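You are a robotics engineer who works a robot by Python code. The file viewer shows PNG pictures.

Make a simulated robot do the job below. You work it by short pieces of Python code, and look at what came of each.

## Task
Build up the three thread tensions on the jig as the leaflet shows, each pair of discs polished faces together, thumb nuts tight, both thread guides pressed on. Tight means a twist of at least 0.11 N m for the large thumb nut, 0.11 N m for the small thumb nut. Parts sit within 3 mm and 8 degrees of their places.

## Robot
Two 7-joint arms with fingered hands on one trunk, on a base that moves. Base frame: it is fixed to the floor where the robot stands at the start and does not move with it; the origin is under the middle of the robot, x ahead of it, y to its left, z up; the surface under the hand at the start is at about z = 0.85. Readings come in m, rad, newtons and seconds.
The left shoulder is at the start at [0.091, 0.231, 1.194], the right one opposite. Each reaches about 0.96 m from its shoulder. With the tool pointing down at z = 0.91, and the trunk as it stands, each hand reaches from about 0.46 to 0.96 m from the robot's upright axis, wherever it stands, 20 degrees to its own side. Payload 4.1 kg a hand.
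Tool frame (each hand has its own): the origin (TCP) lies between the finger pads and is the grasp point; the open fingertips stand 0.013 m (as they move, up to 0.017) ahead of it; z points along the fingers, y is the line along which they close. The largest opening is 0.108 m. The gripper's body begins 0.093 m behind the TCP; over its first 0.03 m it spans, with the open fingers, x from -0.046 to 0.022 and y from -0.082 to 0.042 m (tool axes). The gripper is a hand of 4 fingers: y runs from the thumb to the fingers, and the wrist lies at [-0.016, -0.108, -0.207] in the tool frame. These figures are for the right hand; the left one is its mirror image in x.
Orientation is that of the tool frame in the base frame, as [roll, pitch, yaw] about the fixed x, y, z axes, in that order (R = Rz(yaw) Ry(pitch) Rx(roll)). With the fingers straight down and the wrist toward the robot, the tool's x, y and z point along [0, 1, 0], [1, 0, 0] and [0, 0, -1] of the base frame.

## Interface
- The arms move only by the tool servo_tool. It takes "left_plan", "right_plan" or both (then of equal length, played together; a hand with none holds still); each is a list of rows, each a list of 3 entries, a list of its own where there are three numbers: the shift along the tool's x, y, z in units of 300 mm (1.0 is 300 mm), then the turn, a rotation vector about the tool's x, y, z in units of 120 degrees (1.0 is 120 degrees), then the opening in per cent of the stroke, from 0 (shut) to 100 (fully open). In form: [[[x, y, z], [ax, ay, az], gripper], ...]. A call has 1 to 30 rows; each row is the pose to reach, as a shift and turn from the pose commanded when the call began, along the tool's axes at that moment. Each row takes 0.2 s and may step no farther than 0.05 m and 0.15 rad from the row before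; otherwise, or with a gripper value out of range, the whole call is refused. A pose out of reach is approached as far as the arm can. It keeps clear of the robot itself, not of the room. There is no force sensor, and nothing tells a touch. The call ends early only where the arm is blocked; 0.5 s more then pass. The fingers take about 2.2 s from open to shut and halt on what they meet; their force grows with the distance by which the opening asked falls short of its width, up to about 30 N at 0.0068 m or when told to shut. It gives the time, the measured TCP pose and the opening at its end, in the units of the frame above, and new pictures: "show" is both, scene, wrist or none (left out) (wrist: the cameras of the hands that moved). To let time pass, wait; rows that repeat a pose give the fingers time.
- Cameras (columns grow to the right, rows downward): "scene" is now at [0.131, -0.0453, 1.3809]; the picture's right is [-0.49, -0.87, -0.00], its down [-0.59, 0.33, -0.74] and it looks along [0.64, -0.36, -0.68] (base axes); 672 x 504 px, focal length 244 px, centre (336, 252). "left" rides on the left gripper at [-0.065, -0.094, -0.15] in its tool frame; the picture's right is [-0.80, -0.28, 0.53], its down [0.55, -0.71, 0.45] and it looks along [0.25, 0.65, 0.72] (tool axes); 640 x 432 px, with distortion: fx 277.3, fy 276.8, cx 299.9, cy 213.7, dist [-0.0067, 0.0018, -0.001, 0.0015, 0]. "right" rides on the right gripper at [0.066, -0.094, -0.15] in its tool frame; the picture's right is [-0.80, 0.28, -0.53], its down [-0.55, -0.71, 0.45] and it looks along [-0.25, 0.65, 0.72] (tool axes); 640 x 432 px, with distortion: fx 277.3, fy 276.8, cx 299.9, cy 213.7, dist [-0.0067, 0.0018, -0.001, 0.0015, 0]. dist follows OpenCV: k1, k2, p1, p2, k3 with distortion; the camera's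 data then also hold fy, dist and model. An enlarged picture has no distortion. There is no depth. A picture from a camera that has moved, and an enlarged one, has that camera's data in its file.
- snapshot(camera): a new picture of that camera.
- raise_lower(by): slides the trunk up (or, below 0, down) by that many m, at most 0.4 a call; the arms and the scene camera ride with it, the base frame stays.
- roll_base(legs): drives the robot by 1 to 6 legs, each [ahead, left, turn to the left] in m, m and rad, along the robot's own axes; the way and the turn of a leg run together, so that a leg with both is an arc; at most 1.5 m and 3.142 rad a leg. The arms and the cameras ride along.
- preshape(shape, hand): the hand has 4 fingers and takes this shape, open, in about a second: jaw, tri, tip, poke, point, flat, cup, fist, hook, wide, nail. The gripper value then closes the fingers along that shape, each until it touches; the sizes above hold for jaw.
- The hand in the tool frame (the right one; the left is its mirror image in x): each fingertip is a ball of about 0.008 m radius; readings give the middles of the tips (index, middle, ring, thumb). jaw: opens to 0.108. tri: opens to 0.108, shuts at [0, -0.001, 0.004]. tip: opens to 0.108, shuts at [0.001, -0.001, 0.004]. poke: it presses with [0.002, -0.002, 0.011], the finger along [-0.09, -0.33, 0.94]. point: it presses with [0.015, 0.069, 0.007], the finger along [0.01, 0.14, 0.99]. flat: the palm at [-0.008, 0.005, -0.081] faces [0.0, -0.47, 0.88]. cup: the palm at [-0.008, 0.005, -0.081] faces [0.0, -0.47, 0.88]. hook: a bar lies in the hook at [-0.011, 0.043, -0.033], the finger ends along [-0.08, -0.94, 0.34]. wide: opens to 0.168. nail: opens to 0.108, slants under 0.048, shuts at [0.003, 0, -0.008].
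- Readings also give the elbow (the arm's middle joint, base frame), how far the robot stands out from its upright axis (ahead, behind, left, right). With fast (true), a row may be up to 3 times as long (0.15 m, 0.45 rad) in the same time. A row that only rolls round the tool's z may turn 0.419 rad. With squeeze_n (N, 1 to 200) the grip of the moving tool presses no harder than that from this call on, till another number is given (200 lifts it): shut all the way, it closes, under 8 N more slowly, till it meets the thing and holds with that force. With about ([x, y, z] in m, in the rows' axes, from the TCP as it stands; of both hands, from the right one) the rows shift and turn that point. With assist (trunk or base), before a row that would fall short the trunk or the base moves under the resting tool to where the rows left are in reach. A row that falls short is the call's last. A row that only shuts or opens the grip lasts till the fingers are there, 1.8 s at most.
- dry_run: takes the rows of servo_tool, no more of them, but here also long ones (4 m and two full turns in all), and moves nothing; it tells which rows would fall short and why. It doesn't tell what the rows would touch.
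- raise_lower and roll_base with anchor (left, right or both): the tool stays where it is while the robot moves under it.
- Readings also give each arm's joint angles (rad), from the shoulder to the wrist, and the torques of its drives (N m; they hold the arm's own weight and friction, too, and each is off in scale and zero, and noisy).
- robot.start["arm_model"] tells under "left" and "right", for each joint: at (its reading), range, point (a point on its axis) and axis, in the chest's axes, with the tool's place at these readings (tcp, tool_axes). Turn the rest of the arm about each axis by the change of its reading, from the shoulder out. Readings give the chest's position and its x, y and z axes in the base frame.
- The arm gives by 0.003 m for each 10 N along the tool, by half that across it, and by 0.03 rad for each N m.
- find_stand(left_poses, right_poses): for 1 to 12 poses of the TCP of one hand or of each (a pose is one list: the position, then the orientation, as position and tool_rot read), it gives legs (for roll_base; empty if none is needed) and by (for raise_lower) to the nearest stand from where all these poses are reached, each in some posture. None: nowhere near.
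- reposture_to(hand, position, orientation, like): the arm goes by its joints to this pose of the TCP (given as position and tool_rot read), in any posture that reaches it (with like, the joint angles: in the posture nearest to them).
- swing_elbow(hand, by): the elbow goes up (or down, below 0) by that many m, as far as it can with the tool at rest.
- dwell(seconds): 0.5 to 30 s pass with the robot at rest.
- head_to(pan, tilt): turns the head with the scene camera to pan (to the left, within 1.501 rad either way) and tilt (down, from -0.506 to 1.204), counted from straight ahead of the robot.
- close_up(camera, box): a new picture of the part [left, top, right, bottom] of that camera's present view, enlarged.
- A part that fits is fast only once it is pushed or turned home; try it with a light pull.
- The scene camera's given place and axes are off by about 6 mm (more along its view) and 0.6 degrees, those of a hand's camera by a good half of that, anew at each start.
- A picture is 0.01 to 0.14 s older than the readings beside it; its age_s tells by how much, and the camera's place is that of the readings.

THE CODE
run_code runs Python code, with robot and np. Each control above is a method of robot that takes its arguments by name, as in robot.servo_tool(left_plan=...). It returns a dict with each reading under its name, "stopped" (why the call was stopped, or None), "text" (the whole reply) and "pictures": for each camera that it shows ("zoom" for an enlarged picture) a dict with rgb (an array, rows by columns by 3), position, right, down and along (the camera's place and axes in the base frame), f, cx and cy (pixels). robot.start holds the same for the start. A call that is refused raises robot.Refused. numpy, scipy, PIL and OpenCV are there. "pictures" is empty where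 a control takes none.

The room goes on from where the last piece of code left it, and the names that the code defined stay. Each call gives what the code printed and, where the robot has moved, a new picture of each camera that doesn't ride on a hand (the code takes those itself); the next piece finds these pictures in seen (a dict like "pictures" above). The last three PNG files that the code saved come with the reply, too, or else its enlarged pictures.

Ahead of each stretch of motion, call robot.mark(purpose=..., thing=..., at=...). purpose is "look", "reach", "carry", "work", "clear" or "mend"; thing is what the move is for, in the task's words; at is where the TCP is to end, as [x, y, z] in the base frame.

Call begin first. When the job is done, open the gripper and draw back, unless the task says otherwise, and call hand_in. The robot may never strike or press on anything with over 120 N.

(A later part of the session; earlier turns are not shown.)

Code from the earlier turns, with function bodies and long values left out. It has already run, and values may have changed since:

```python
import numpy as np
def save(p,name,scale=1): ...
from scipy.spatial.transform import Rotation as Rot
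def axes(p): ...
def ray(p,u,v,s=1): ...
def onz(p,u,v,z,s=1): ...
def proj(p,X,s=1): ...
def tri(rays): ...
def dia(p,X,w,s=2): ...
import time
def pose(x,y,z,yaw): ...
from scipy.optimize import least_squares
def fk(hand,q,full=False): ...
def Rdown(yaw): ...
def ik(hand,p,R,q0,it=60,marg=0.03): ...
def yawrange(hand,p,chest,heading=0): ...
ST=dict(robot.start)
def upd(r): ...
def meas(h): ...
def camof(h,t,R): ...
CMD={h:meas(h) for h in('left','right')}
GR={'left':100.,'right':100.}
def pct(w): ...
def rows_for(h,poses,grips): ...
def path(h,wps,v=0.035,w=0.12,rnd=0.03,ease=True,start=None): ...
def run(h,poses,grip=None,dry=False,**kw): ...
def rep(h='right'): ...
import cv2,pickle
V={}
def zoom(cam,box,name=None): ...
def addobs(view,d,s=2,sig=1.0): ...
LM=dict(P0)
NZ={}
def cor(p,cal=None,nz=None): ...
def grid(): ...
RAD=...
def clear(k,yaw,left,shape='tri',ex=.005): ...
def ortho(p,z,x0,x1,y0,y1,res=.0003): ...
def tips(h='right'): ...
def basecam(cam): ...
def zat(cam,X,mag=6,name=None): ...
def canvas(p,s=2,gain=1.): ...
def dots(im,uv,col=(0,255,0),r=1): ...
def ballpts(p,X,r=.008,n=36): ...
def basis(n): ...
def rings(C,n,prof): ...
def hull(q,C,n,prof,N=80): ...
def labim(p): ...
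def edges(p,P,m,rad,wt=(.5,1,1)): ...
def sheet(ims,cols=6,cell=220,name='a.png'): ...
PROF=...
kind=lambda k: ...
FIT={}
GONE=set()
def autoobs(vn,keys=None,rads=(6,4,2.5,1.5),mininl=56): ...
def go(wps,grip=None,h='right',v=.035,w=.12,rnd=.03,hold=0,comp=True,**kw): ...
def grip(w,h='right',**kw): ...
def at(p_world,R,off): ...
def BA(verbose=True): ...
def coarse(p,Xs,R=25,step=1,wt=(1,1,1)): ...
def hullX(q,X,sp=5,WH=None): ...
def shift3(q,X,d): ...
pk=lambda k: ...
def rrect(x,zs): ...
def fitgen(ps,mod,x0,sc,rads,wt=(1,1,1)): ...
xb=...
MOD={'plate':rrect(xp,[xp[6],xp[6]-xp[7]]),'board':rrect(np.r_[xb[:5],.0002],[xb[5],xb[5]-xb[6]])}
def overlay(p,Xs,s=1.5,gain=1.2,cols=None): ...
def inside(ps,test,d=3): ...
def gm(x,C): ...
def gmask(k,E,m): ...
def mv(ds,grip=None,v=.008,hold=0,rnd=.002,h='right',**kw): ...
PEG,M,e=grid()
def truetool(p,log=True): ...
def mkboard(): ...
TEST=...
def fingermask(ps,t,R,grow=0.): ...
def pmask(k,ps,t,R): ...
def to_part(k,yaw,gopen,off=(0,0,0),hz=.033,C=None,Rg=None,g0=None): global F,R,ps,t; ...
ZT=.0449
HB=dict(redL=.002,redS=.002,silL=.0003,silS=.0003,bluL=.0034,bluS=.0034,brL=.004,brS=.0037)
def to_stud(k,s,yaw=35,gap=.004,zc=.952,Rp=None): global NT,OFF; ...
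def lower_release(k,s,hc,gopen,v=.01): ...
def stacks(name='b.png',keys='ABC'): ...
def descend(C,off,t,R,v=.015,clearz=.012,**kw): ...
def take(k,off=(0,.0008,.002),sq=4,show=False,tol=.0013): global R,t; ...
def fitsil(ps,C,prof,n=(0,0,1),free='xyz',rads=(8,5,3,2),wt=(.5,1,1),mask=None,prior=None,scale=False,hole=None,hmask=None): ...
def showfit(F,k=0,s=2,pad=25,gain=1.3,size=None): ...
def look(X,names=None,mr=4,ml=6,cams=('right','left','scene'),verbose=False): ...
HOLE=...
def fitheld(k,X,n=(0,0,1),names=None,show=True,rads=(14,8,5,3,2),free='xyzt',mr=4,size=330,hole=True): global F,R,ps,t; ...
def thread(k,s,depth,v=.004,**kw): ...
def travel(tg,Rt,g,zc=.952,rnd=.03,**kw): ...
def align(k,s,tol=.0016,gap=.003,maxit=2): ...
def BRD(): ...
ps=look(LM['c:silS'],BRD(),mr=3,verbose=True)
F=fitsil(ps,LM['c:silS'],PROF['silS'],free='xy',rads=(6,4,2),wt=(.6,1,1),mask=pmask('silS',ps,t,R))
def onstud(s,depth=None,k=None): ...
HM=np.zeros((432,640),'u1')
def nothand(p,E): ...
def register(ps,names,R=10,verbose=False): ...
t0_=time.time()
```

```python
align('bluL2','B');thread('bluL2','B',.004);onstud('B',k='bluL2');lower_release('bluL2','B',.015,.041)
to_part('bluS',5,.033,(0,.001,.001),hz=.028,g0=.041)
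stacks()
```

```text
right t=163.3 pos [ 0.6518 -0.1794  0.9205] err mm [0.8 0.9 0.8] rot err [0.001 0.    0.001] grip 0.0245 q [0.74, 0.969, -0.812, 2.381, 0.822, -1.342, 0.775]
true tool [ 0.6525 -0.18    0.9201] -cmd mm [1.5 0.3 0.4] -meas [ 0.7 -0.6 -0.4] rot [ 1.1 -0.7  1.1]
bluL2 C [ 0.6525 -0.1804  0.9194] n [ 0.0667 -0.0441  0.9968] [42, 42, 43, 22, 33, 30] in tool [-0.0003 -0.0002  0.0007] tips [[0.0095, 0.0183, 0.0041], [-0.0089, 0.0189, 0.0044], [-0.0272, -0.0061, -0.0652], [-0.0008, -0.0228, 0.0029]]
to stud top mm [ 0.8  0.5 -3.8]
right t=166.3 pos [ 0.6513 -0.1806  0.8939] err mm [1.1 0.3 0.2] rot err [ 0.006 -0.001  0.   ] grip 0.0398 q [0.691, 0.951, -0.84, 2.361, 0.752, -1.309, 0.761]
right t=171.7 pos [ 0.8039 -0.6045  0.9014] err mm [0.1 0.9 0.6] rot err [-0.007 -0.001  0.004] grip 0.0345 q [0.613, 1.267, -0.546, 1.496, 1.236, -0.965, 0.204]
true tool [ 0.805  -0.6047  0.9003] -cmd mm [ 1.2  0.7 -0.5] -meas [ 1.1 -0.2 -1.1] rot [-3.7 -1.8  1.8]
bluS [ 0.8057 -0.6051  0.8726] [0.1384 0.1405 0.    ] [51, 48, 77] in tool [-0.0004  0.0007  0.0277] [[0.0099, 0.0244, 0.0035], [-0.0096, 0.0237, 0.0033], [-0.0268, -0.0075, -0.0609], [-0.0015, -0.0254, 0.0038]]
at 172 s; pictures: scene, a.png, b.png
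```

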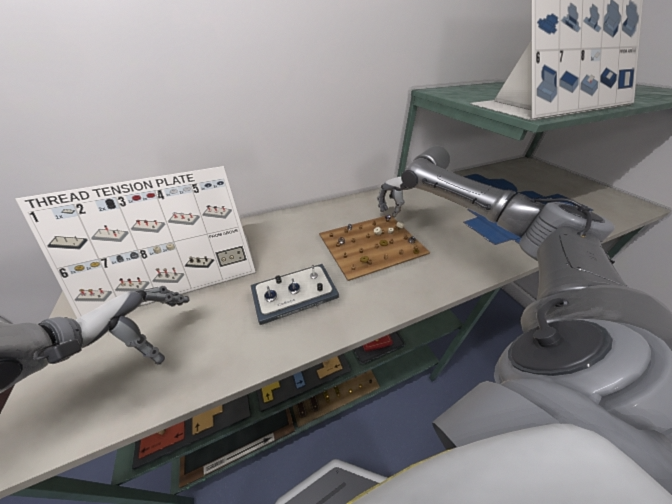

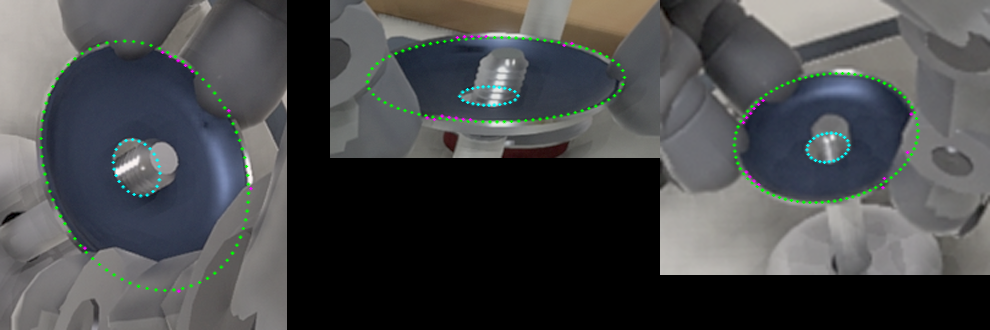

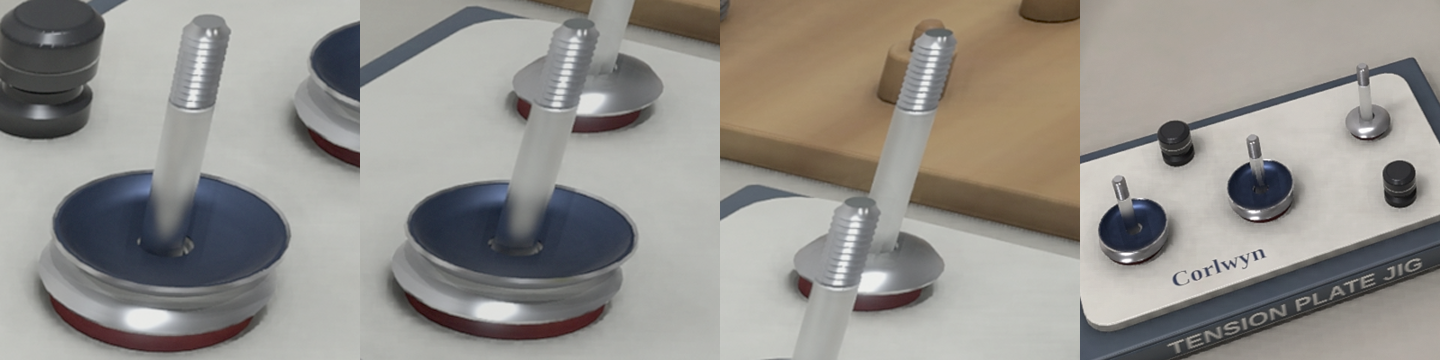

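```python
for k in('nutL1','nutL2','nutS','brL2'): zat('right',LM[k]-[0,0,.005],4,'v3'+k)
for k in('nutL1','nutL2','brL1'): zat('left',LM[k]-[0,0,.005],6,'v3l'+k)
V['v3s']=ps[2]
take('bluS',(0,.0008,.001))
assert abs(ST['right_grip_width']-.015)<.005 and F['n'][2]>.99
to_stud('bluS','C',gap=.0045)
sheet([canvas(V[v],1)[66:366,170:470] for v in('v3nutL1','v3nutL2','v3brL2','v3lnutL2','v3lbrL1')],5,300,'b.png')
```

```text
true tool [ 0.8065 -0.6044  0.8724] -cmd mm [ 2.5  1.1 -1.2] -meas [ 2.  -0.8  0.4] rot [-2.7 -1.8  3.2]
before closing, off by (tool) [-0.6 -1.7 -1.2]
right t=174.7 pos [ 0.8027 -0.6057  0.8751] err mm [-0.   0.5  0.5] rot err [-0.007 -0.001  0.004] grip 0.0182 q [0.586, 1.239, -0.555, 1.477, 1.213, -0.929, 0.197]
true tool [ 0.8046 -0.6055  0.875 ] -cmd mm [1.8 0.7 0.4] -meas [ 1.9  0.2 -0.1] rot [-6.7 -0.9  2.5]
bluS C [ 0.8039 -0.6048  0.8742] n [ 0.0666 -0.1079  0.9919] [46, 51, 52, 23, 10, 26] in tool [ 0.0007 -0.0006  0.0009] tips [[0.0089, 0.0155, 0.0036], [-0.009, 0.014, 0.0046], [-0.0267, -0.0063, -0.0642], [-0.0016, -0.0184, 0.0031]]
right t=179.7 pos [ 0.6709 -0.2461  0.9316] err mm [ 0.8 -0.2  0.2] rot err [ 0.004 -0.     0.   ] grip 0.0154 q [0.682, 1.119, -0.691, 2.332, 0.977, -1.229, 0.627]
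true tool [ 0.6713 -0.2466  0.9322] -cmd mm [ 1.2 -0.8  0.7] -meas [ 0.4 -0.5  0.6] rot [ 0.6 -1.8  0.9]
bluS C [ 0.6706 -0.2464  0.9309] n [ 0.0575 -0.0398  0.9976] [29, 37, 45, 34, 21, 36] in tool [ 0.0006 -0.0005  0.0013] tips [[0.01, 0.0136, 0.0041], [-0.01, 0.0146, 0.0042], [-0.0264, -0.0053, -0.067], [-0.0016, -0.0184, 0.0031]]
to stud top mm [ 0.9 -1.5  7.7]
at 180 s; pictures: scene, a.png, b.png
```

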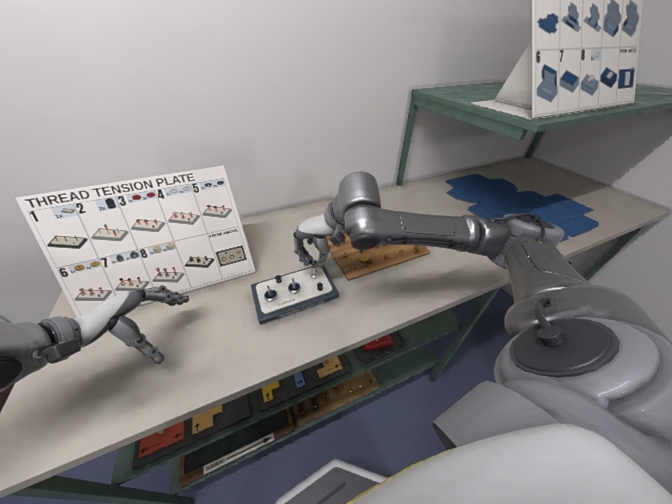

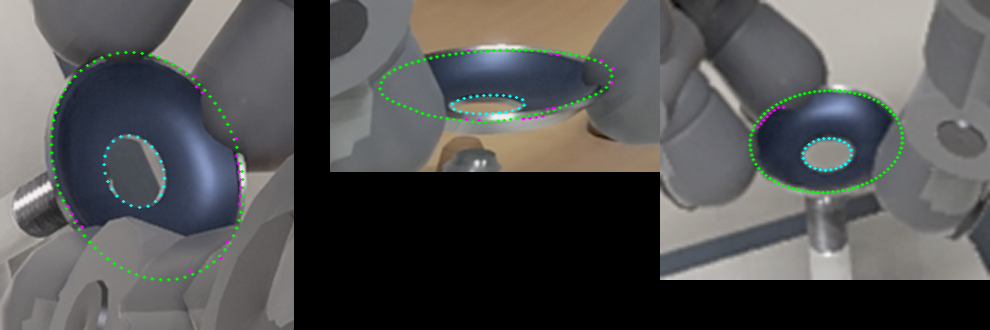

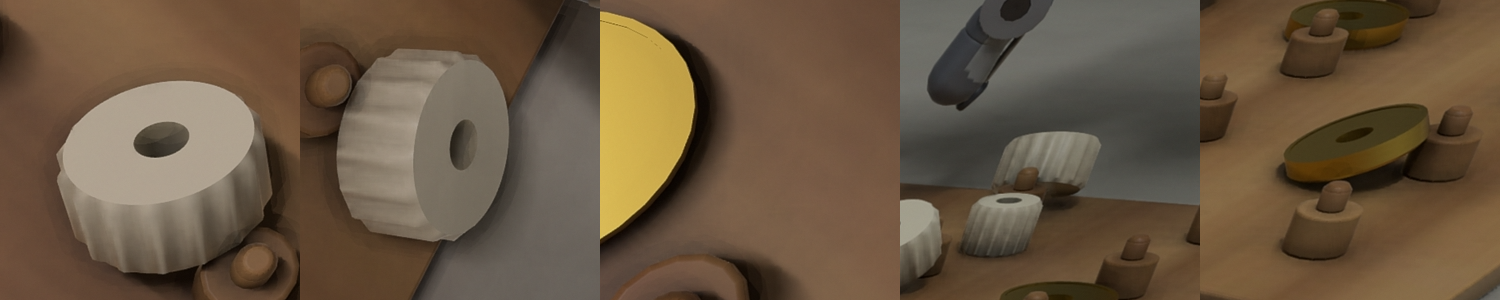

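```python
align('bluS','C',tol=.0018);thread('bluS','C',.004);onstud('C',k='bluS');lower_release('bluS','C',.015,.032)
def nvec(az,tl): az,tl=np.radians([az,tl]);return np.array([np.sin(tl)*np.cos(az),np.sin(tl)*np.sin(az),np.cos(tl)])
def azt(n): return np.degrees([np.arctan2(n[1],n[0]),np.arccos(n[2])]).round(1)
PROF['nutL']=[(-.007,.0122),(.007,.0122)];ims=[]
for k,ij,vs,hh in(('brL1',(0,1),['r2b','v3lbrL1','s1b','r1b','f2s'],.002),('nutL1',(2,3),['v3nutL1','f2l','s1b','r1b','l1b'],.007),('nutL2',(2,4),['v3nutL2','v3lnutL2','s1b','r1b','l1b'],.007)):
    dd=LM[k][:2]-PEG[ij];n=nvec(np.degrees(np.arctan2(dd[1],dd[0])),22);pp=[V[v] for v in vs]
    Fk=fitsil(pp,LM[k]-n*hh,PROF[kind(k)],n=n,free='xyzth',scale=True,rads=(10,7,4,3,2),wt=(.8,1,1),mask=inside(pp,TEST[k[:2]]) if k[0]=='b' else None,hole=HOLE[kind(k)]);FIT[k]=Fk
    print(k,Fk['C'],'h',Fk['C'][2]-xb[5],azt(Fk['n']),azt(n),np.round(Fk['prof'],4).tolist(),Fk['inl']);ims+=[showfit(Fk,i,size=250,pad=12) for i in range(5)]
sheet(ims,5,250,'b.png')
```

```text
right t=181.2 pos [ 0.6713 -0.2449  0.9223] err mm [ 2.  -0.3  2.6] rot err [ 0.004 -0.     0.   ] grip 0.016 q [0.665, 1.107, -0.705, 2.325, 0.948, -1.218, 0.623]
true tool [ 0.6714 -0.2452  0.921 ] -cmd mm [ 2.1 -0.5  1.3] -meas [ 0.1 -0.3 -1.3] rot [ 1.6 -1.   0.8]
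bluS C [ 0.6704 -0.2449  0.9198] n [ 0.0784 -0.0172  0.9968] [38, 36, 47, 17, 23, 31] in tool [ 0.0007 -0.0007  0.0012] tips [[0.01, 0.0136, 0.0041], [-0.01, 0.0146, 0.0042], [-0.0264, -0.0053, -0.067], [-0.0016, -0.0184, 0.0031]]
to stud top mm [ 0.8 -0.  -3.3]
right t=184.1 pos [ 0.6706 -0.2443  0.8943] err mm [2.1 0.3 1.1] rot err [ 0.004 -0.     0.   ] grip 0.0313 q [0.623, 1.079, -0.733, 2.306, 0.881, -1.19, 0.614]
brL1 [ 0.67   -0.4117  0.8683] h 0.008910663810967279 [23.  23.1] [31.9 22. ] [[-0.0024, 0.0139], [0.0024, 0.0139]] [76, 58, 77, 79, 74, 36, 2, 18, 21, 18]
nutL1 [ 0.7591 -0.5265  0.872 ] h 0.0126228201851043 [66.4 29.6] [75. 22.] [[-0.0071, 0.0118], [0.0071, 0.0118]] [53, 56, 67, 64, 60, 28, 36, 36, 34, 35]
nutL2 [ 0.7503 -0.6171  0.8725] h 0.013137227096285176 [-78.2  27. ] [-86.4  22. ] [[-0.0064, 0.0125], [0.0064, 0.0125]] [58, 54, 42, 80, 65, 36, 0, 33, 33, 7]
at 184 s; pictures: scene, a.png, b.png
```

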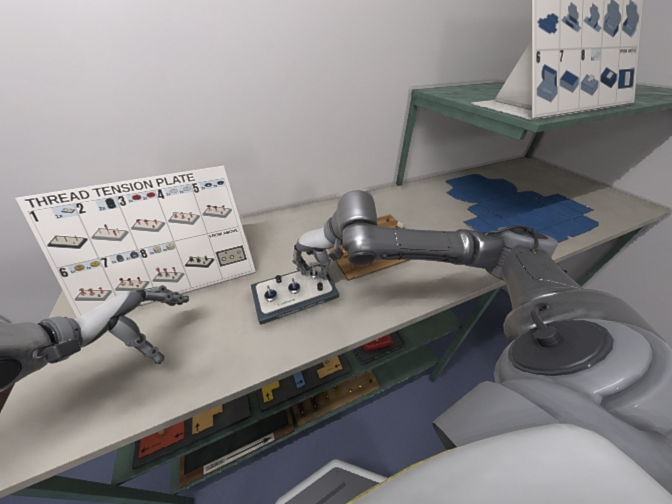

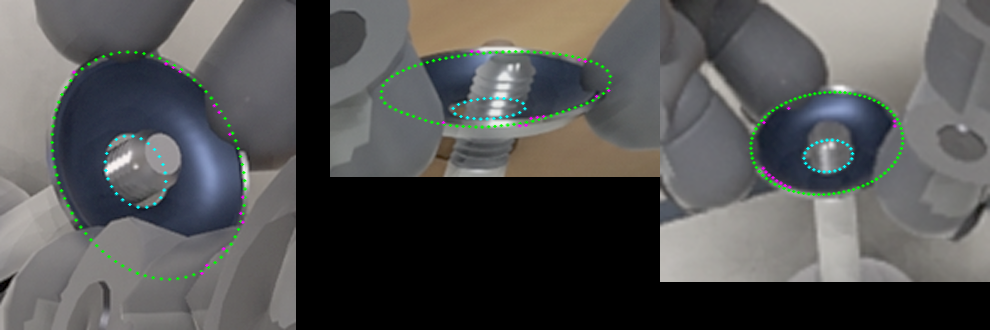

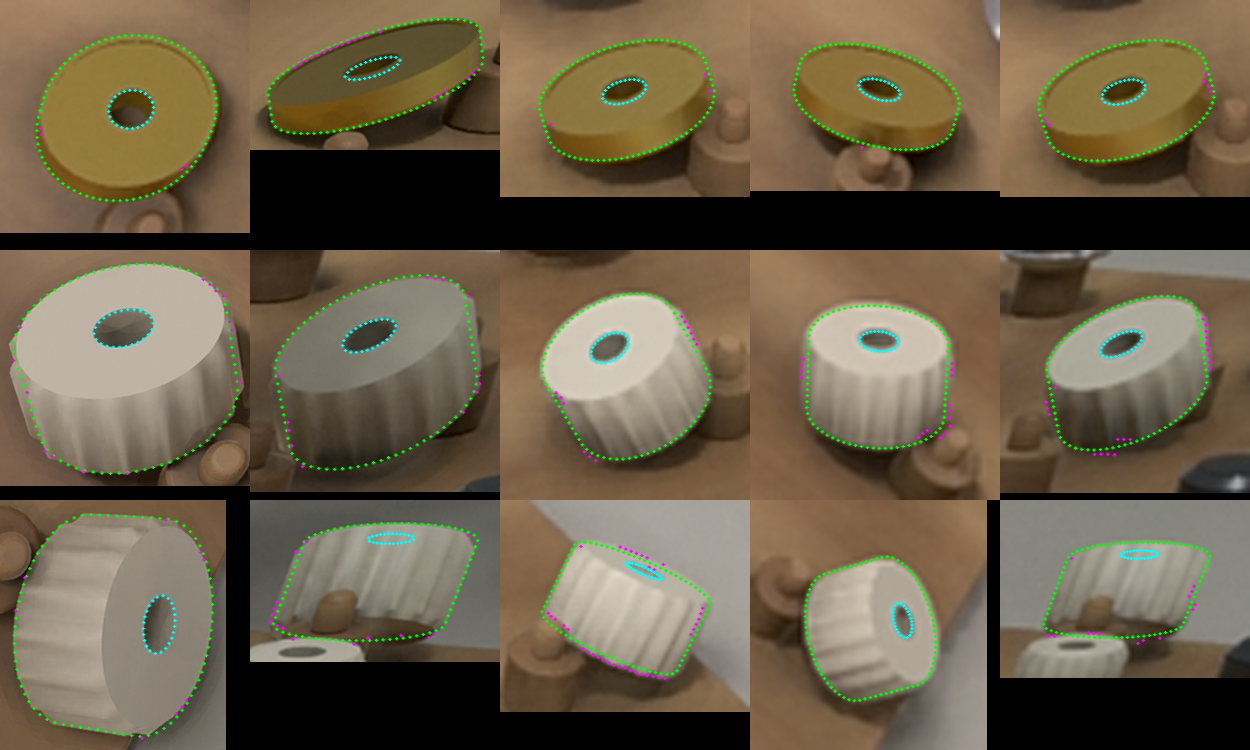

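```python
for k in('brL1','nutL1','nutL2'): LM['c:'+k]=FIT[k]['C'].copy();LM[k]=FIT[k]['C'].copy()
left=[k for k in RAD if k not in GONE];print(left)
ys=np.arange(-90,121,10);print('yaw   ',' '.join('%4d'%y for y in ys))
for k in('brL2','brS','brL1'): print('%-6s'%k,' '.join('%4d'%round(clear(k,np.radians(y),left,'tip',.006)*1e3) for y in ys))
C=LM['c:brL2'];Rg=Rdown(np.radians(5));t0,R0=CMD['right']
robot.mark(purpose='reach',thing='large brass washer',at=[C[0],C[1],.862])
pl=path('right',[(np.r_[t0[:2],.967],R0),(np.r_[C[:2]+[-.005,.03],.96],Rg),(np.r_[C[:2],.93],Rg)]);run('right',pl)
r=upd(robot.preshape(shape='nail',hand='right'));GR['right']=100.;print(r['right_fingertips'],r['right_grip_width']);rep()
mv([[0,0,-.03]],pct(.038),v=.006);rep();print(ST['right_fingertips'])
ps=look(C,BRD(),mr=3,ml=6);t,R=truetool(ps[0])
save(zat('left',t+[0,0,.0],5),'a.png',1.5);save(ps[0],'c.png',1.2);stacks()
```

```text
['brL1', 'brL2', 'brS', 'nutS', 'nutL1', 'nutL2', 'sprS', 'sprL1', 'sprL2']
yaw     -90  -80  -70  -60  -50  -40  -30  -20  -10    0   10   20   30   40   50   60   70   80   90  100  110  120
brL2    -11  -10   -6   -1    4    8    7    6    5    7   10    7    4    0   -4   -8  -12  -10  -11  -10   -6   -1
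brS       2   -1   -4   -7  -10  -13  -12   -9   -6   -3    0    3    6    8   11   10    7    4    2   -1   -4   -7
brL1      6    5    6    8    8    4    1    0    0   -3   -6   -9  -11  -10   -7   -4    0    3    6    5    6    8
[[0.001, 0.0602, 0.0035], [-0.0097, -0.0026, -0.048], [-0.0268, -0.0095, -0.0603], [-0.0069, -0.0611, 0.0024]] 0.1008
right t=188.6 pos [ 0.7087 -0.5134  0.93  ] err mm [ 1.7 -0.2  0. ] rot err [ 0.001 -0.004  0.003] grip 0.1008 q [0.363, 1.471, -0.45, 2.032, 1.079, -0.962, 0.649]
right t=190.6 pos [ 0.7076 -0.5122  0.9029] err mm [0.6 1.  2.9] rot err [ 0.001 -0.004  0.003] grip 0.0389 q [0.333, 1.431, -0.471, 2.014, 1.018, -0.935, 0.654]
[[0.0009, 0.0259, -0.0087], [-0.0103, -0.0044, -0.0512], [-0.0268, -0.0095, -0.0603], [-0.0012, -0.0277, -0.0086]]
true tool [ 0.7096 -0.5132  0.9018] -cmd mm [ 2.6 -0.1  1.8] -meas [ 2.  -1.  -1.1] rot [ 0.8 -3.5  1.1]
at 191 s; pictures: scene, a.png, c.png, b.png
```

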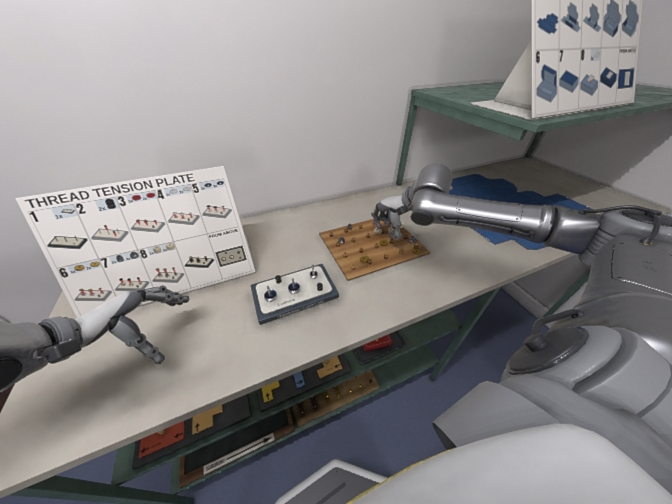

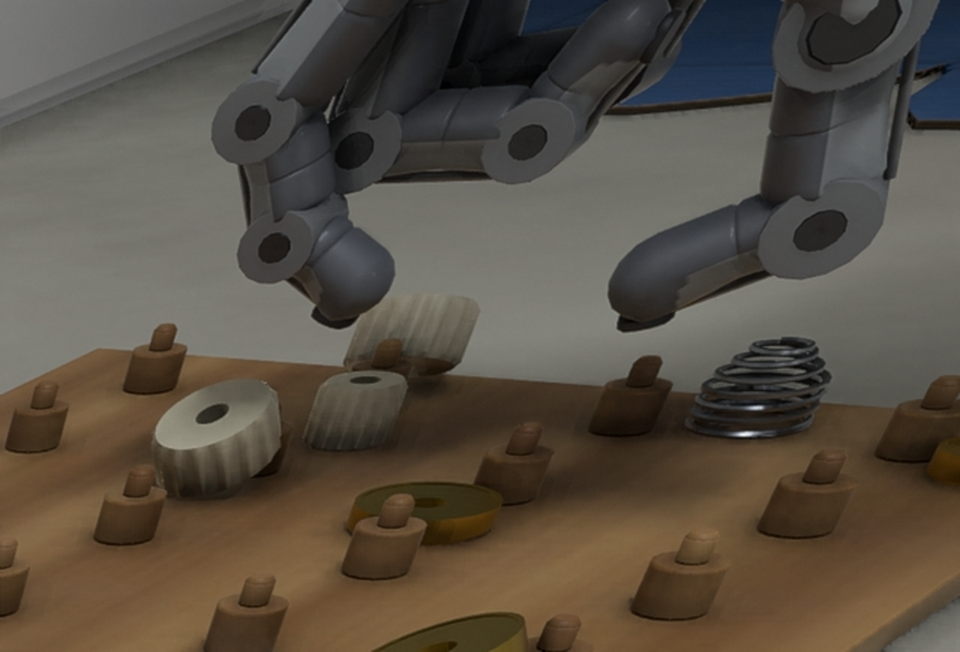

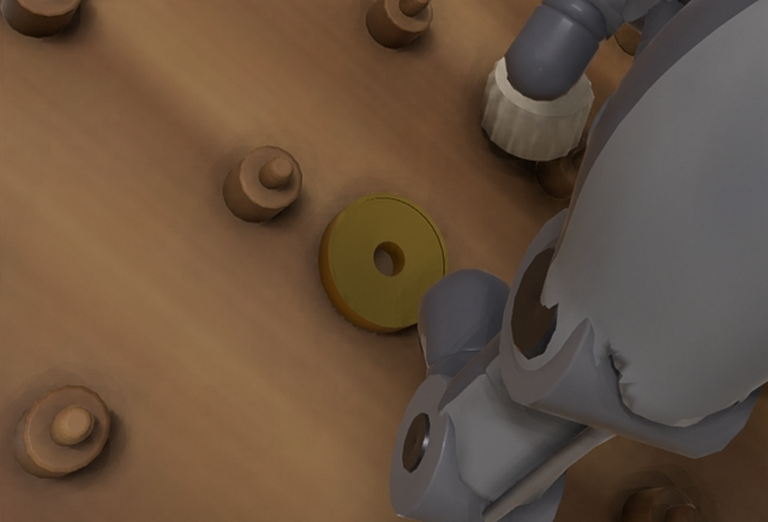

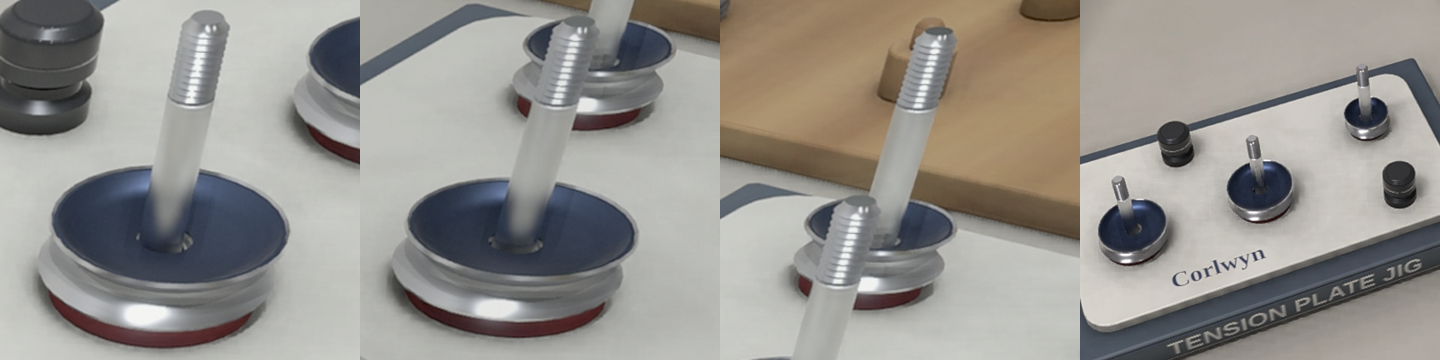

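```python
pL=zat('left',t,5);pS=zat('scene',t,6);pR=zoom('right',[200,130,440,400])
sheet([canvas(pS,2)[250:800,400:950],canvas(pR,1.27,1.4)[:,130:]],2,550)
print(pR['rgb'].shape,R)
# knuckle caps lie about 8 mm to the +x side of the finger's plane
def onplane(p,u,v,s,x0):
    o,d=ray(cor(p),u,v,s);n=R[:,0];return R.T@(o+d*((t+n*x0-o)@n)/(d@n)-t)
for nm,uv,x0 in(('idxDIP',(273,246),.008),('idxPIP',(252,122),.009),('thIP',(827,229),.007),('thMCP',(850,30),.008),('idx nail',(335,327),.001),('idx pad front',(395,272),.001),('th nail',(620,328),-.001),('th pad front',(609,287),-.001),('th knuckle bottom',(812,278),.005),('idxDIP bottom',(272,283),.008)): print(nm,onplane(pL,*uv,1.5,x0))
```

```text
(435, 640, 3) [[-0.0883  0.9961  0.0035]
 [ 0.9961  0.0883  0.0008]
 [ 0.0005  0.0036 -1.    ]]
idxDIP [ 0.008   0.0429 -0.0179]
idxPIP [ 0.009   0.0542 -0.0424]
thIP [ 0.007  -0.0517 -0.0206]
thMCP [ 0.008  -0.0418 -0.0542]
idx nail [0.001  0.0272 0.0001]
idx pad front [ 0.001   0.0193 -0.0111]
th nail [-0.001  -0.0245 -0.0003]
th pad front [-0.001  -0.0198 -0.008 ]
th knuckle bottom [ 0.005  -0.0527 -0.0114]
idxDIP bottom [ 0.008   0.0408 -0.0105]
at 191 s; pictures: a.png
```

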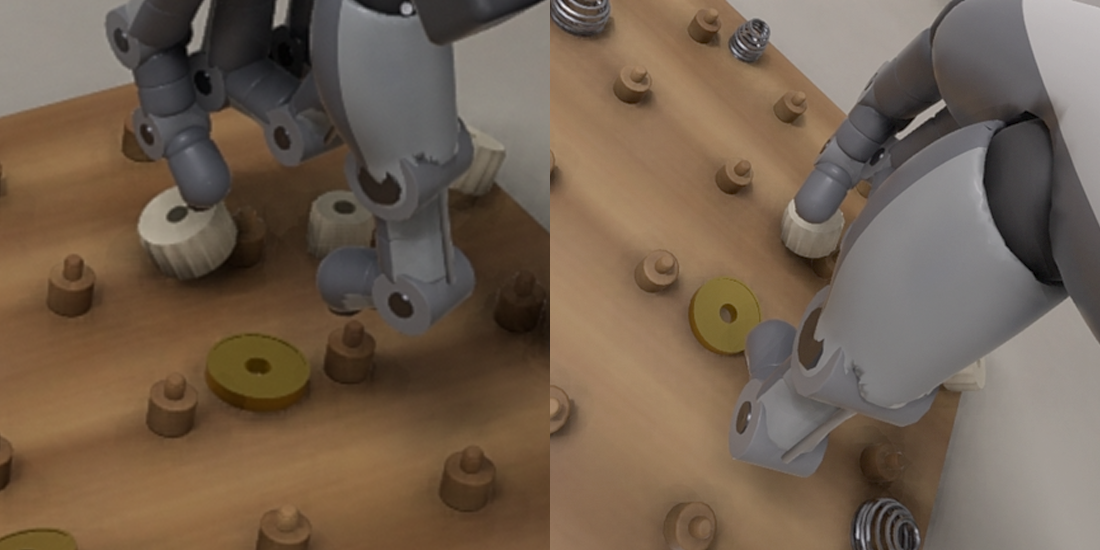

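```python
def seg(a,b,r0,r1,n=6): return [(np.array(a)+(np.array(b)-np.array(a))*f,r0+(r1-r0)*f) for f in np.linspace(0,1,n)]
def handsph(shape,w):
    h=w/2+.008
    if shape=='nail':
        return seg((-.001,-h-.001,-.0086),(-.003,-h-.025,-.0206),.008,.0095)+seg((.004,-h-.025,-.0206),(-.010,-h-.025,-.0206),.009,.009,3)+seg((.001,h-.001,-.0087),(.001,h+.016,-.018),.008,.0085)+seg((.001,h+.016,-.018),(.001,h+.027,-.042),.0085,.009)
    S=seg((-.001,-h-.001,.003),(-.003,-h-.015,-.021),.008,.0105)
    for x in((.0095,-.0095) if shape=='tri' else (.001,)): S+=seg((x,h-.001,.004),(x,h+.007,-.017),.008,.0085)
    return S
def cyl_dist(P,C,n,r,h):
    d=P-C;z=d@n;rho=np.linalg.norm(d-np.outer(z,n),axis=1);a=rho-r;b=np.abs(z)-h
    return np.hypot(np.maximum(a,0),np.maximum(b,0))+np.minimum(np.maximum(a,b),0)
ZB=xb[5];UP=np.array([0,0,1.])
def obstacles(skip):
    O=[]
    for p in PEG.values(): O+=[(np.r_[p,ZB+.0053],UP,.0063,.0053),(np.r_[p,ZB+.0135],UP,.0028,.003)]
    for k in RAD:
        if k in GONE or k in skip: continue
        if k in('brL1','nutL1','nutL2'): O.append((FIT[k]['C'],FIT[k]['n'],RAD[k],.003 if k[0]=='b' else .0072))
        else: hh={'br':.0032,'sp':.0096,'nu':.0075}[k[:2]];O.append((np.r_[LM[k][:2],ZB+hh],UP,RAD[k],hh))
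    return O
def clear3(skip,tt,RR,shape,w,board=False):
    O=obstacles(skip);m=1;mb=1
    for ww,lifts in((w,(0,.005,.01,.02)),(w-.011,(0,.01))):
        S=handsph(shape,ww);r=np.array([s[1] for s in S])
        for lf in lifts:
            P=tt-RR[:,2]*lf+np.array([s[0] for s in S])@RR.T
            m=min(m,min((cyl_dist(P,*o)-r).min() for o in O));mb=min(mb,(P[:,2]-r-ZB).min())
    return (m,mb) if board else m
ys=np.arange(-90,131,10);print('yaw   ',' '.join('%4d'%y for y in ys))
for k in('brL2','brS'):
    for sh,zz in(('nail',0),('tip',.012),('tri',.012)):
        print('%-6s'%k,' '.join('%4d'%round(1e3*clear3([k],np.r_[LM[k][:2],ZB+zz],Rdown(np.radians(y)),sh,2*RAD[k]+.009)) for y in ys),sh)
def Rtilt(n,yaw):
    ax=np.cross(UP,n);return Rot.from_rotvec(ax/np.linalg.norm(ax)*np.arccos(n[2])).as_matrix()@Rdown(np.radians(yaw))
for k,zzs in(('brL1',(('nail',-.008),('tip',.004),('tri',.004))),('nutL1',(('tip',.005),('tri',.005))),('nutL2',(('tip',.005),('tri',.005)))):
    for sh,zz in zzs:
        o=[]
        for y in ys:
            RR=Rtilt(FIT[k]['n'],y);o.append(clear3([k],at(FIT[k]['C'],RR,[0,0,zz]),RR,sh,2*RAD[k]+.009,True))
        print('%-6s'%k,' '.join('%4d'%round(1e3*a) for a,b in o),sh);print(' board',' '.join('%4d'%round(1e3*b) for a,b in o))
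```

```text
yaw     -90  -80  -70  -60  -50  -40  -30  -20  -10    0   10   20   30   40   50   60   70   80   90  100  110  120  130
brL2    -10   -9   -5    0    5    2   -4   -9   -9   -5    2    4    3   -1   -6   -9  -10  -10   -9   -8   -5    0   -3 nail
brL2    -10   -9   -5    0    5    9    6    3    3    5    8    6    3   -1   -5   -9  -10  -10   -9   -8   -5    0    4 tip
brL2    -11  -11   -8   -4    0    3    1    2    4    2    2    4    3   -1   -5   -9  -10  -10   -6   -6  -10  -10   -6 tri
brS       0   -3   -5   -8  -10  -10  -10   -8   -5   -2    1    3    6    8    3    0    0    4    1   -2   -5   -8  -10 nail
brS       0   -3   -5   -8  -11  -11  -10   -7   -5   -2    1    3    6    8   10    9    6    4    1   -2   -5   -8  -10 tip
brS      -8  -11  -11  -11   -8   -5   -7  -10  -11  -11   -9   -6   -3    0    3    6    6    4    1   -2   -5   -8  -10 tri
brL1     -7   -9   -7   -4    3   -4  -10  -12   -5    0   -4   -6   -7   -8   -5    0    2    4   -2   -5   -6    1   -3 nail
 board   -2   -1    1    0   -2   -3   -5   -6   -7   -8   -8   -8   -8   -8   -7   -6   -5   -4   -2    0    1    0   -2
brL1      2    0    1    5    4   -1   -5   -4   -1    0   -4   -6   -6   -6   -2    0    2    5    6    5    5    7    1 tip
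 board   -2    0    1   -1   -2   -4   -5   -7   -8   -8   -9   -9   -9   -9   -8   -7   -6   -4   -3   -1    1    0   -2
brL1      0    0    1    1   -4   -6   -4   -3   -6   -5   -4   -6   -6   -6   -2    0    2    3    3    6    5    3    1 tri
 board   -2   -1   -2   -4   -6   -7   -8   -9  -10  -10  -10   -9   -9  -10  -10   -9   -9   -8   -6   -5   -3   -2   -2
nutL1   -11   -7   -1    4    6    7    9    9   10   11   10    8    6    3    1    0   -3   -6   -8   -5    0    4    7 tip
 board   -5   -4   -3   -1    1    3    5    4    2    0   -1   -3   -4   -5   -6   -6   -6   -6   -5   -4   -3   -1    1
nutL1   -11   -7   -1   -1    1    3    5    7    9   10   10    8    6    3   -1   -6   -8   -8   -3   -7   -9   -6   -1 tri
 board   -5   -4   -3   -1    1    3    2    0   -2   -4   -5   -6   -7   -7   -7   -7   -7   -7   -7   -7   -6   -5   -4
nutL2     0    0    1    2    5    7    9   11   12   11   10    8    6    4    3    0   -2   -2   -2   -2   -1    1    3 tip
 board   -5   -5   -5   -4   -3   -2   -1    1    2    4    6    5    3    1   -1   -2   -3   -4   -5   -5   -5   -4   -3
nutL2     0    0    1    2    5    7    9   11   10    8    7    5    3    0   -1   -1   -1   -1    1   -1   -1   -1   -1 tri
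 board   -6   -5   -5   -6   -6   -5   -4   -3   -2    0    1    3    3    1   -1   -2   -3   -4   -5   -5   -5   -4   -3
at 191 s; pictures: none, as the robot has not moved
```

```python
F=fitsil(ps,C,PROF['brL'],free='xy',rads=(6,4,2),wt=(.6,1,1),mask=inside(ps,TEST['br']),hole=HOLE['brL']);print(F['C'],F['inl']);C=F['C'].copy()
Rg=Rdown(np.radians(19));e=(t-CMD['right'][0])*[.8,.8,.5];tg=at(np.r_[C[:2],ZB+.001],Rg,[0,-.0007,0])-e
pl=path('right',[(tg+[0,0,.028],Rg),(tg,Rg)],v=.009,rnd=.005);run('right',pl);rep()
ps=look(C,BRD(),mr=4);t,R=truetool(ps[0]);print('washer in tool',R.T@(C-t),'tool over board',t[2]-ZB,ST['right_fingertips'])
sheet([canvas(ps[0],1.2,1.3)[:,130:],canvas(ps[1],1.2,1.5)[:,130:]],2,520)
```

```text
[ 0.707  -0.5133  0.8636] [58, 51, 68, 36, 33, 34]
right t=192.4 pos [ 0.7065 -0.5126  0.8597] err mm [0.9 0.4 0.2] rot err [ 0.001  0.002 -0.006] grip 0.0385 q [0.333, 1.405, -0.522, 1.929, 1.19, -0.806, 0.29]
true tool [ 0.7081 -0.5132  0.86  ] -cmd mm [ 2.4 -0.2  0.5] -meas [ 1.6 -0.6  0.3] rot [ 0.1  0.9 -4.4]
washer in tool [ 0.0003 -0.001  -0.0036] tool over board 0.0006380098911348275 [[0.0008, 0.0268, -0.0081], [-0.0103, -0.0044, -0.0512], [-0.0268, -0.0095, -0.0603], [-0.0006, -0.0267, -0.0091]]
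at 192 s; pictures: scene, a.png
```

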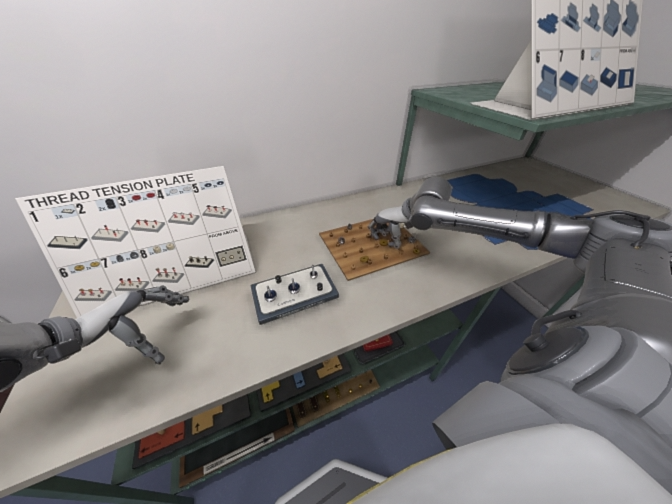

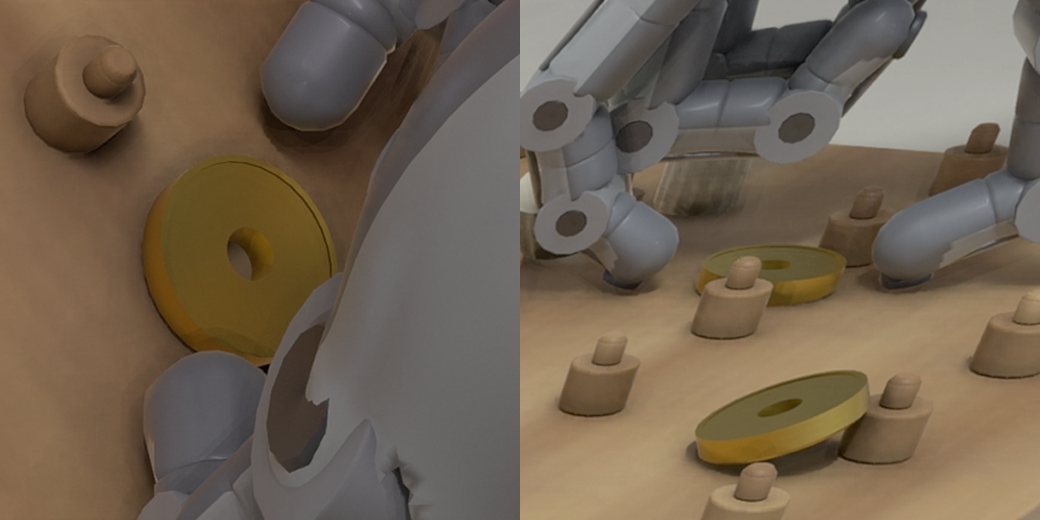

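```python
def fingermask(ps,t,R,grow=0.):
    T=np.array(ST['right_fingertips']);sh=ST['right_shape'];S=[]
    if sh=='nail':
        S+=seg(T[3],T[3]+[-.002,-.024,-.012],.0078,.0095)+seg(T[0],T[0]+[0,.017,-.009],.0075,.0085)+seg(T[0]+[0,.017,-.009],T[0]+[0,.028,-.034],.0085,.009)+seg(T[3]+[-.002,-.024,-.012],T[3]+[-.004,-.014,-.046],.0095,.012)
    else:
        for i in(0,1,3):
            if T[i][2]<-.03: continue
            d=np.array([-.002,-.015,-.025]) if i==3 else np.array([0,.008,-.026]);d2=np.array([-.006,-.012,-.035]) if i==3 else np.array([0,.012,-.03])
            S+=seg(T[i]+[0,0,-.0012],T[i]+d,.0072,.0097,7)+seg(T[i]+d,T[i]+d+d2,.0105 if i==3 else .0095,.0145 if i==3 else .0095)
    Cc=t+np.array([c for c,_ in S])@R.T;rr=np.array([r for _,r in S])+grow;mid=t+R@((T[0]+T[3])/2)
    def mk(k,E,m,C=None):
        q=cor(ps[k]);D=np.c_[(E[:,0]-q['cx'])/q['f'],(E[:,1]-q['cy'])/q['f'],np.ones(len(E))]@axes(q).T;D/=np.linalg.norm(D,axis=1,keepdims=True)
        w=Cc-q['position'];al=D@w.T;dist=np.sqrt(np.maximum((w**2).sum(1)[None]-al**2,0))
        front=np.linalg.norm(w,axis=1)<np.linalg.norm(mid-q['position'])+.004
        return ~((dist<rr)&front).any(1)
    return mk
tc,Rc=CMD['right'];run('right',[(tc-[0,0,.0018],Rc)]*2,[GR['right'],0],squeeze_n=5);rep()
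fitheld('brL2',C,names=BRD(),size=420)
```

```text
right t=194.1 pos [ 0.7069 -0.5128  0.8606] err mm [1.3 0.2 2.9] rot err [ 0.002  0.001 -0.006] grip 0.0209 q [0.333, 1.405, -0.522, 1.927, 1.19, -0.806, 0.29]
true tool [ 0.7081 -0.5132  0.8607] -cmd mm [ 2.4 -0.2  2.9] -meas [ 1.2 -0.4  0.1] rot [-0.7  0.5 -4.7]
brL2 C [ 0.7082 -0.5125  0.8637] n [-0.015  -0.0208  0.9997] [21, 36, 33, 32, 26, 22] in tool [ 0.0006  0.0004 -0.0031] tips [[0.0015, 0.0186, -0.008], [-0.0104, -0.0045, -0.0558], [-0.0266, -0.0083, -0.0641], [0.001, -0.018, -0.0087]]
at 194 s; pictures: scene, a.png
```

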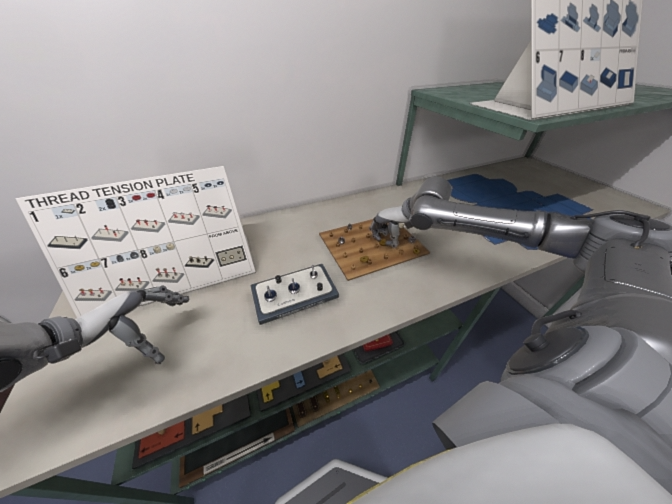

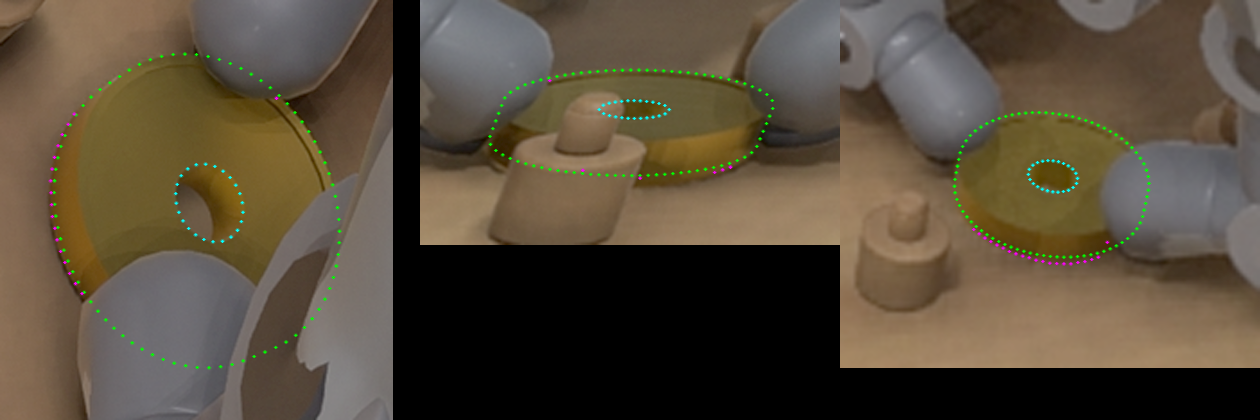

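```python
robot.mark(purpose='carry',thing='large brass washer',at=(LM['c:A']+[0,0,.016]).tolist())
off=R.T@(F['C']-t);tc,Rc=CMD['right'];run('right',[(tc+[0,0,z],Rc) for z in(.008,.016,.024)]);rep()
GONE.add('brL2');fitheld('brL2',lambda t,R:t+R@off,names=BRD(),size=420)
```

```text
right t=195.2 pos [ 0.7072 -0.5122  0.8812] err mm [ 1.6  0.8 -0.5] rot err [-0.     0.001 -0.006] grip 0.0191 q [0.349, 1.436, -0.503, 1.946, 1.229, -0.827, 0.291]
true tool [ 0.7084 -0.5132  0.8819] -cmd mm [ 2.7 -0.3  0.2] -meas [ 1.2 -1.   0.7] rot [-1.8  1.6 -5.7]
brL2 C [ 0.7074 -0.5123  0.8853] n [-0.0409  0.0784  0.9961] [5, 39, 34, 21, 0, 8] in tool [ 0.0012 -0.0006 -0.0034] tips [[0.0015, 0.0186, -0.008], [-0.01, -0.0033, -0.0625], [-0.0266, -0.0065, -0.0693], [0.001, -0.018, -0.0087]]
at 195 s; pictures: scene, a.png
```

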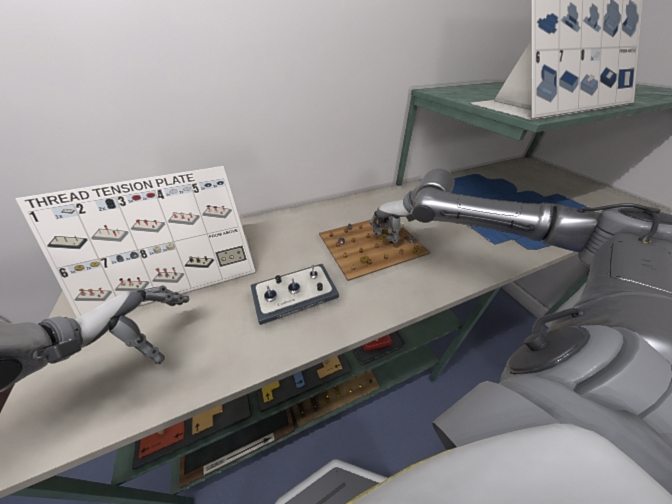

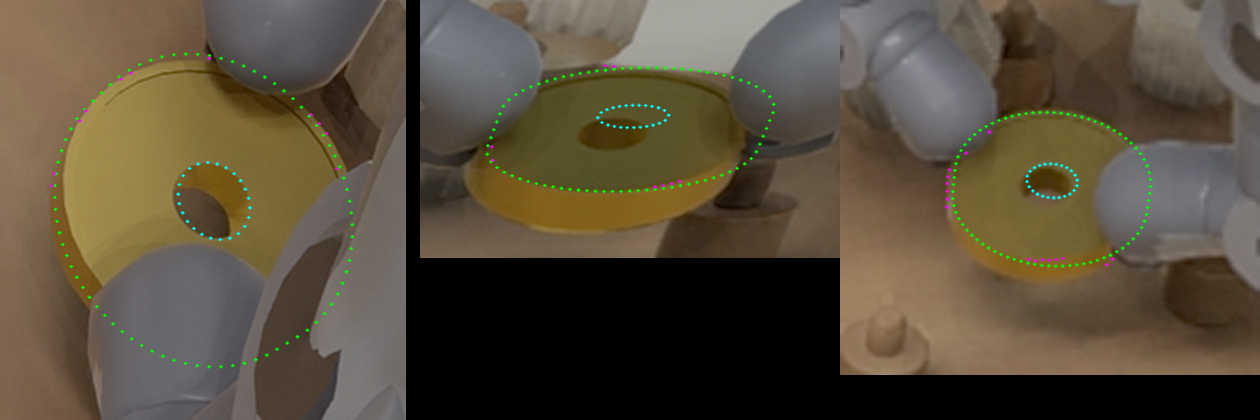

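```python
def multifit(k,X,n0=(0,0,1),tilts=(0,12,24),dzs=(0,-.002,.002),size=420,show=True,axis=None):
    global F
    best=None;mk=pmask(k,ps,t,R);hm=fingermask(ps,t,R);ax=R[:,1] if axis is None else axis
    for tl in sorted({s*x for x in tilts for s in(1,-1)}):
        n=Rot.from_rotvec(ax*np.radians(tl)).apply(n0)
        for dz in dzs:
            try: f=fitsil(ps,X+[0,0,dz],PROF[kind(k)],n=n,free='xyzt',rads=(14,8,5,3,2),wt=(.8,1,1),mask=mk,hole=HOLE.get(kind(k)),hmask=hm)
            except Exception: continue
            if best is None or sum(f['inl'])>sum(best['inl']): best=f
    F=best;print(k,'C',F['C'],'n',F['n'],azt(F['n']),F['inl'],'in tool',R.T@(F['C']-t),R.T@F['n'])
    if show: sheet([showfit(F,i,size=size,gain=1.5,pad=30) for i in range(len(ps))],3,size)
PROF['brL']=[(-.0024,.0139),(.0024,.0139)]
multifit('brL2',F['C']-[0,0,.001])
```

```text
brL2 C [ 0.7091 -0.5128  0.8828] n [-0.1006  0.2595  0.9605] [111.2  16.2] [32, 42, 56, 33, 21, 32] in tool [ 0.0002  0.0008 -0.0009] [ 0.2769 -0.0142 -0.9608]
at 195 s; pictures: a.png
```

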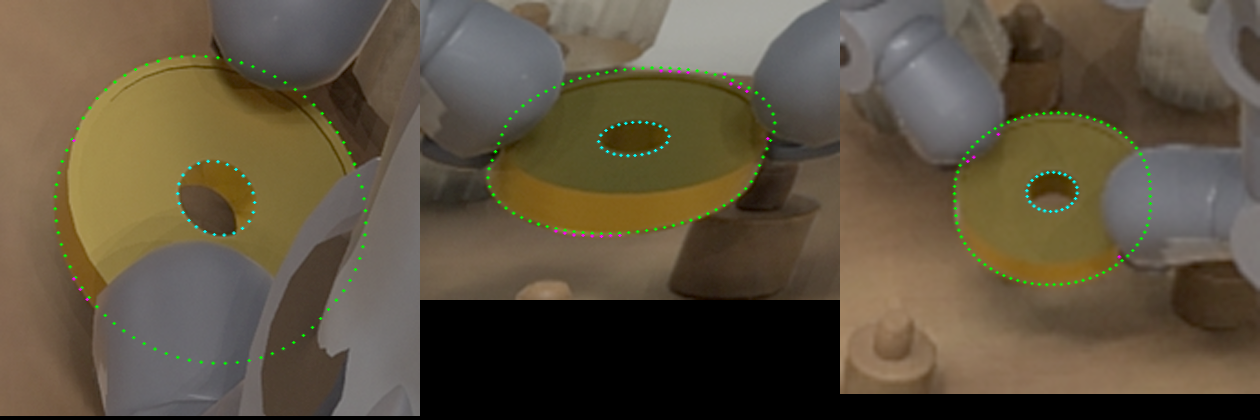

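```python
r=robot.snapshot(camera='right');print(r.get('time_s'),r['text'],[k for k in r])
fitheld('brL2',F['C'],F['n'],names=BRD(),size=420);print(azt(F['n']))
```

```text
None taken ['stopped', 'text', 'taken', 'pictures']
true tool [ 0.7084 -0.5132  0.8819] -cmd mm [ 2.7 -0.3  0.2] -meas [ 1.2 -1.   0.7] rot [-1.9  1.6 -5.9]
brL2 C [ 0.7091 -0.5128  0.8827] n [-0.0978  0.2615  0.9602] [29, 44, 56, 27, 21, 32] in tool [ 0.0002  0.0008 -0.0008] tips [[0.0015, 0.0186, -0.008], [-0.01, -0.0033, -0.0625], [-0.0266, -0.0065, -0.0693], [0.001, -0.018, -0.0087]]
[110.5  16.2]
at 195 s; pictures: a.png
```

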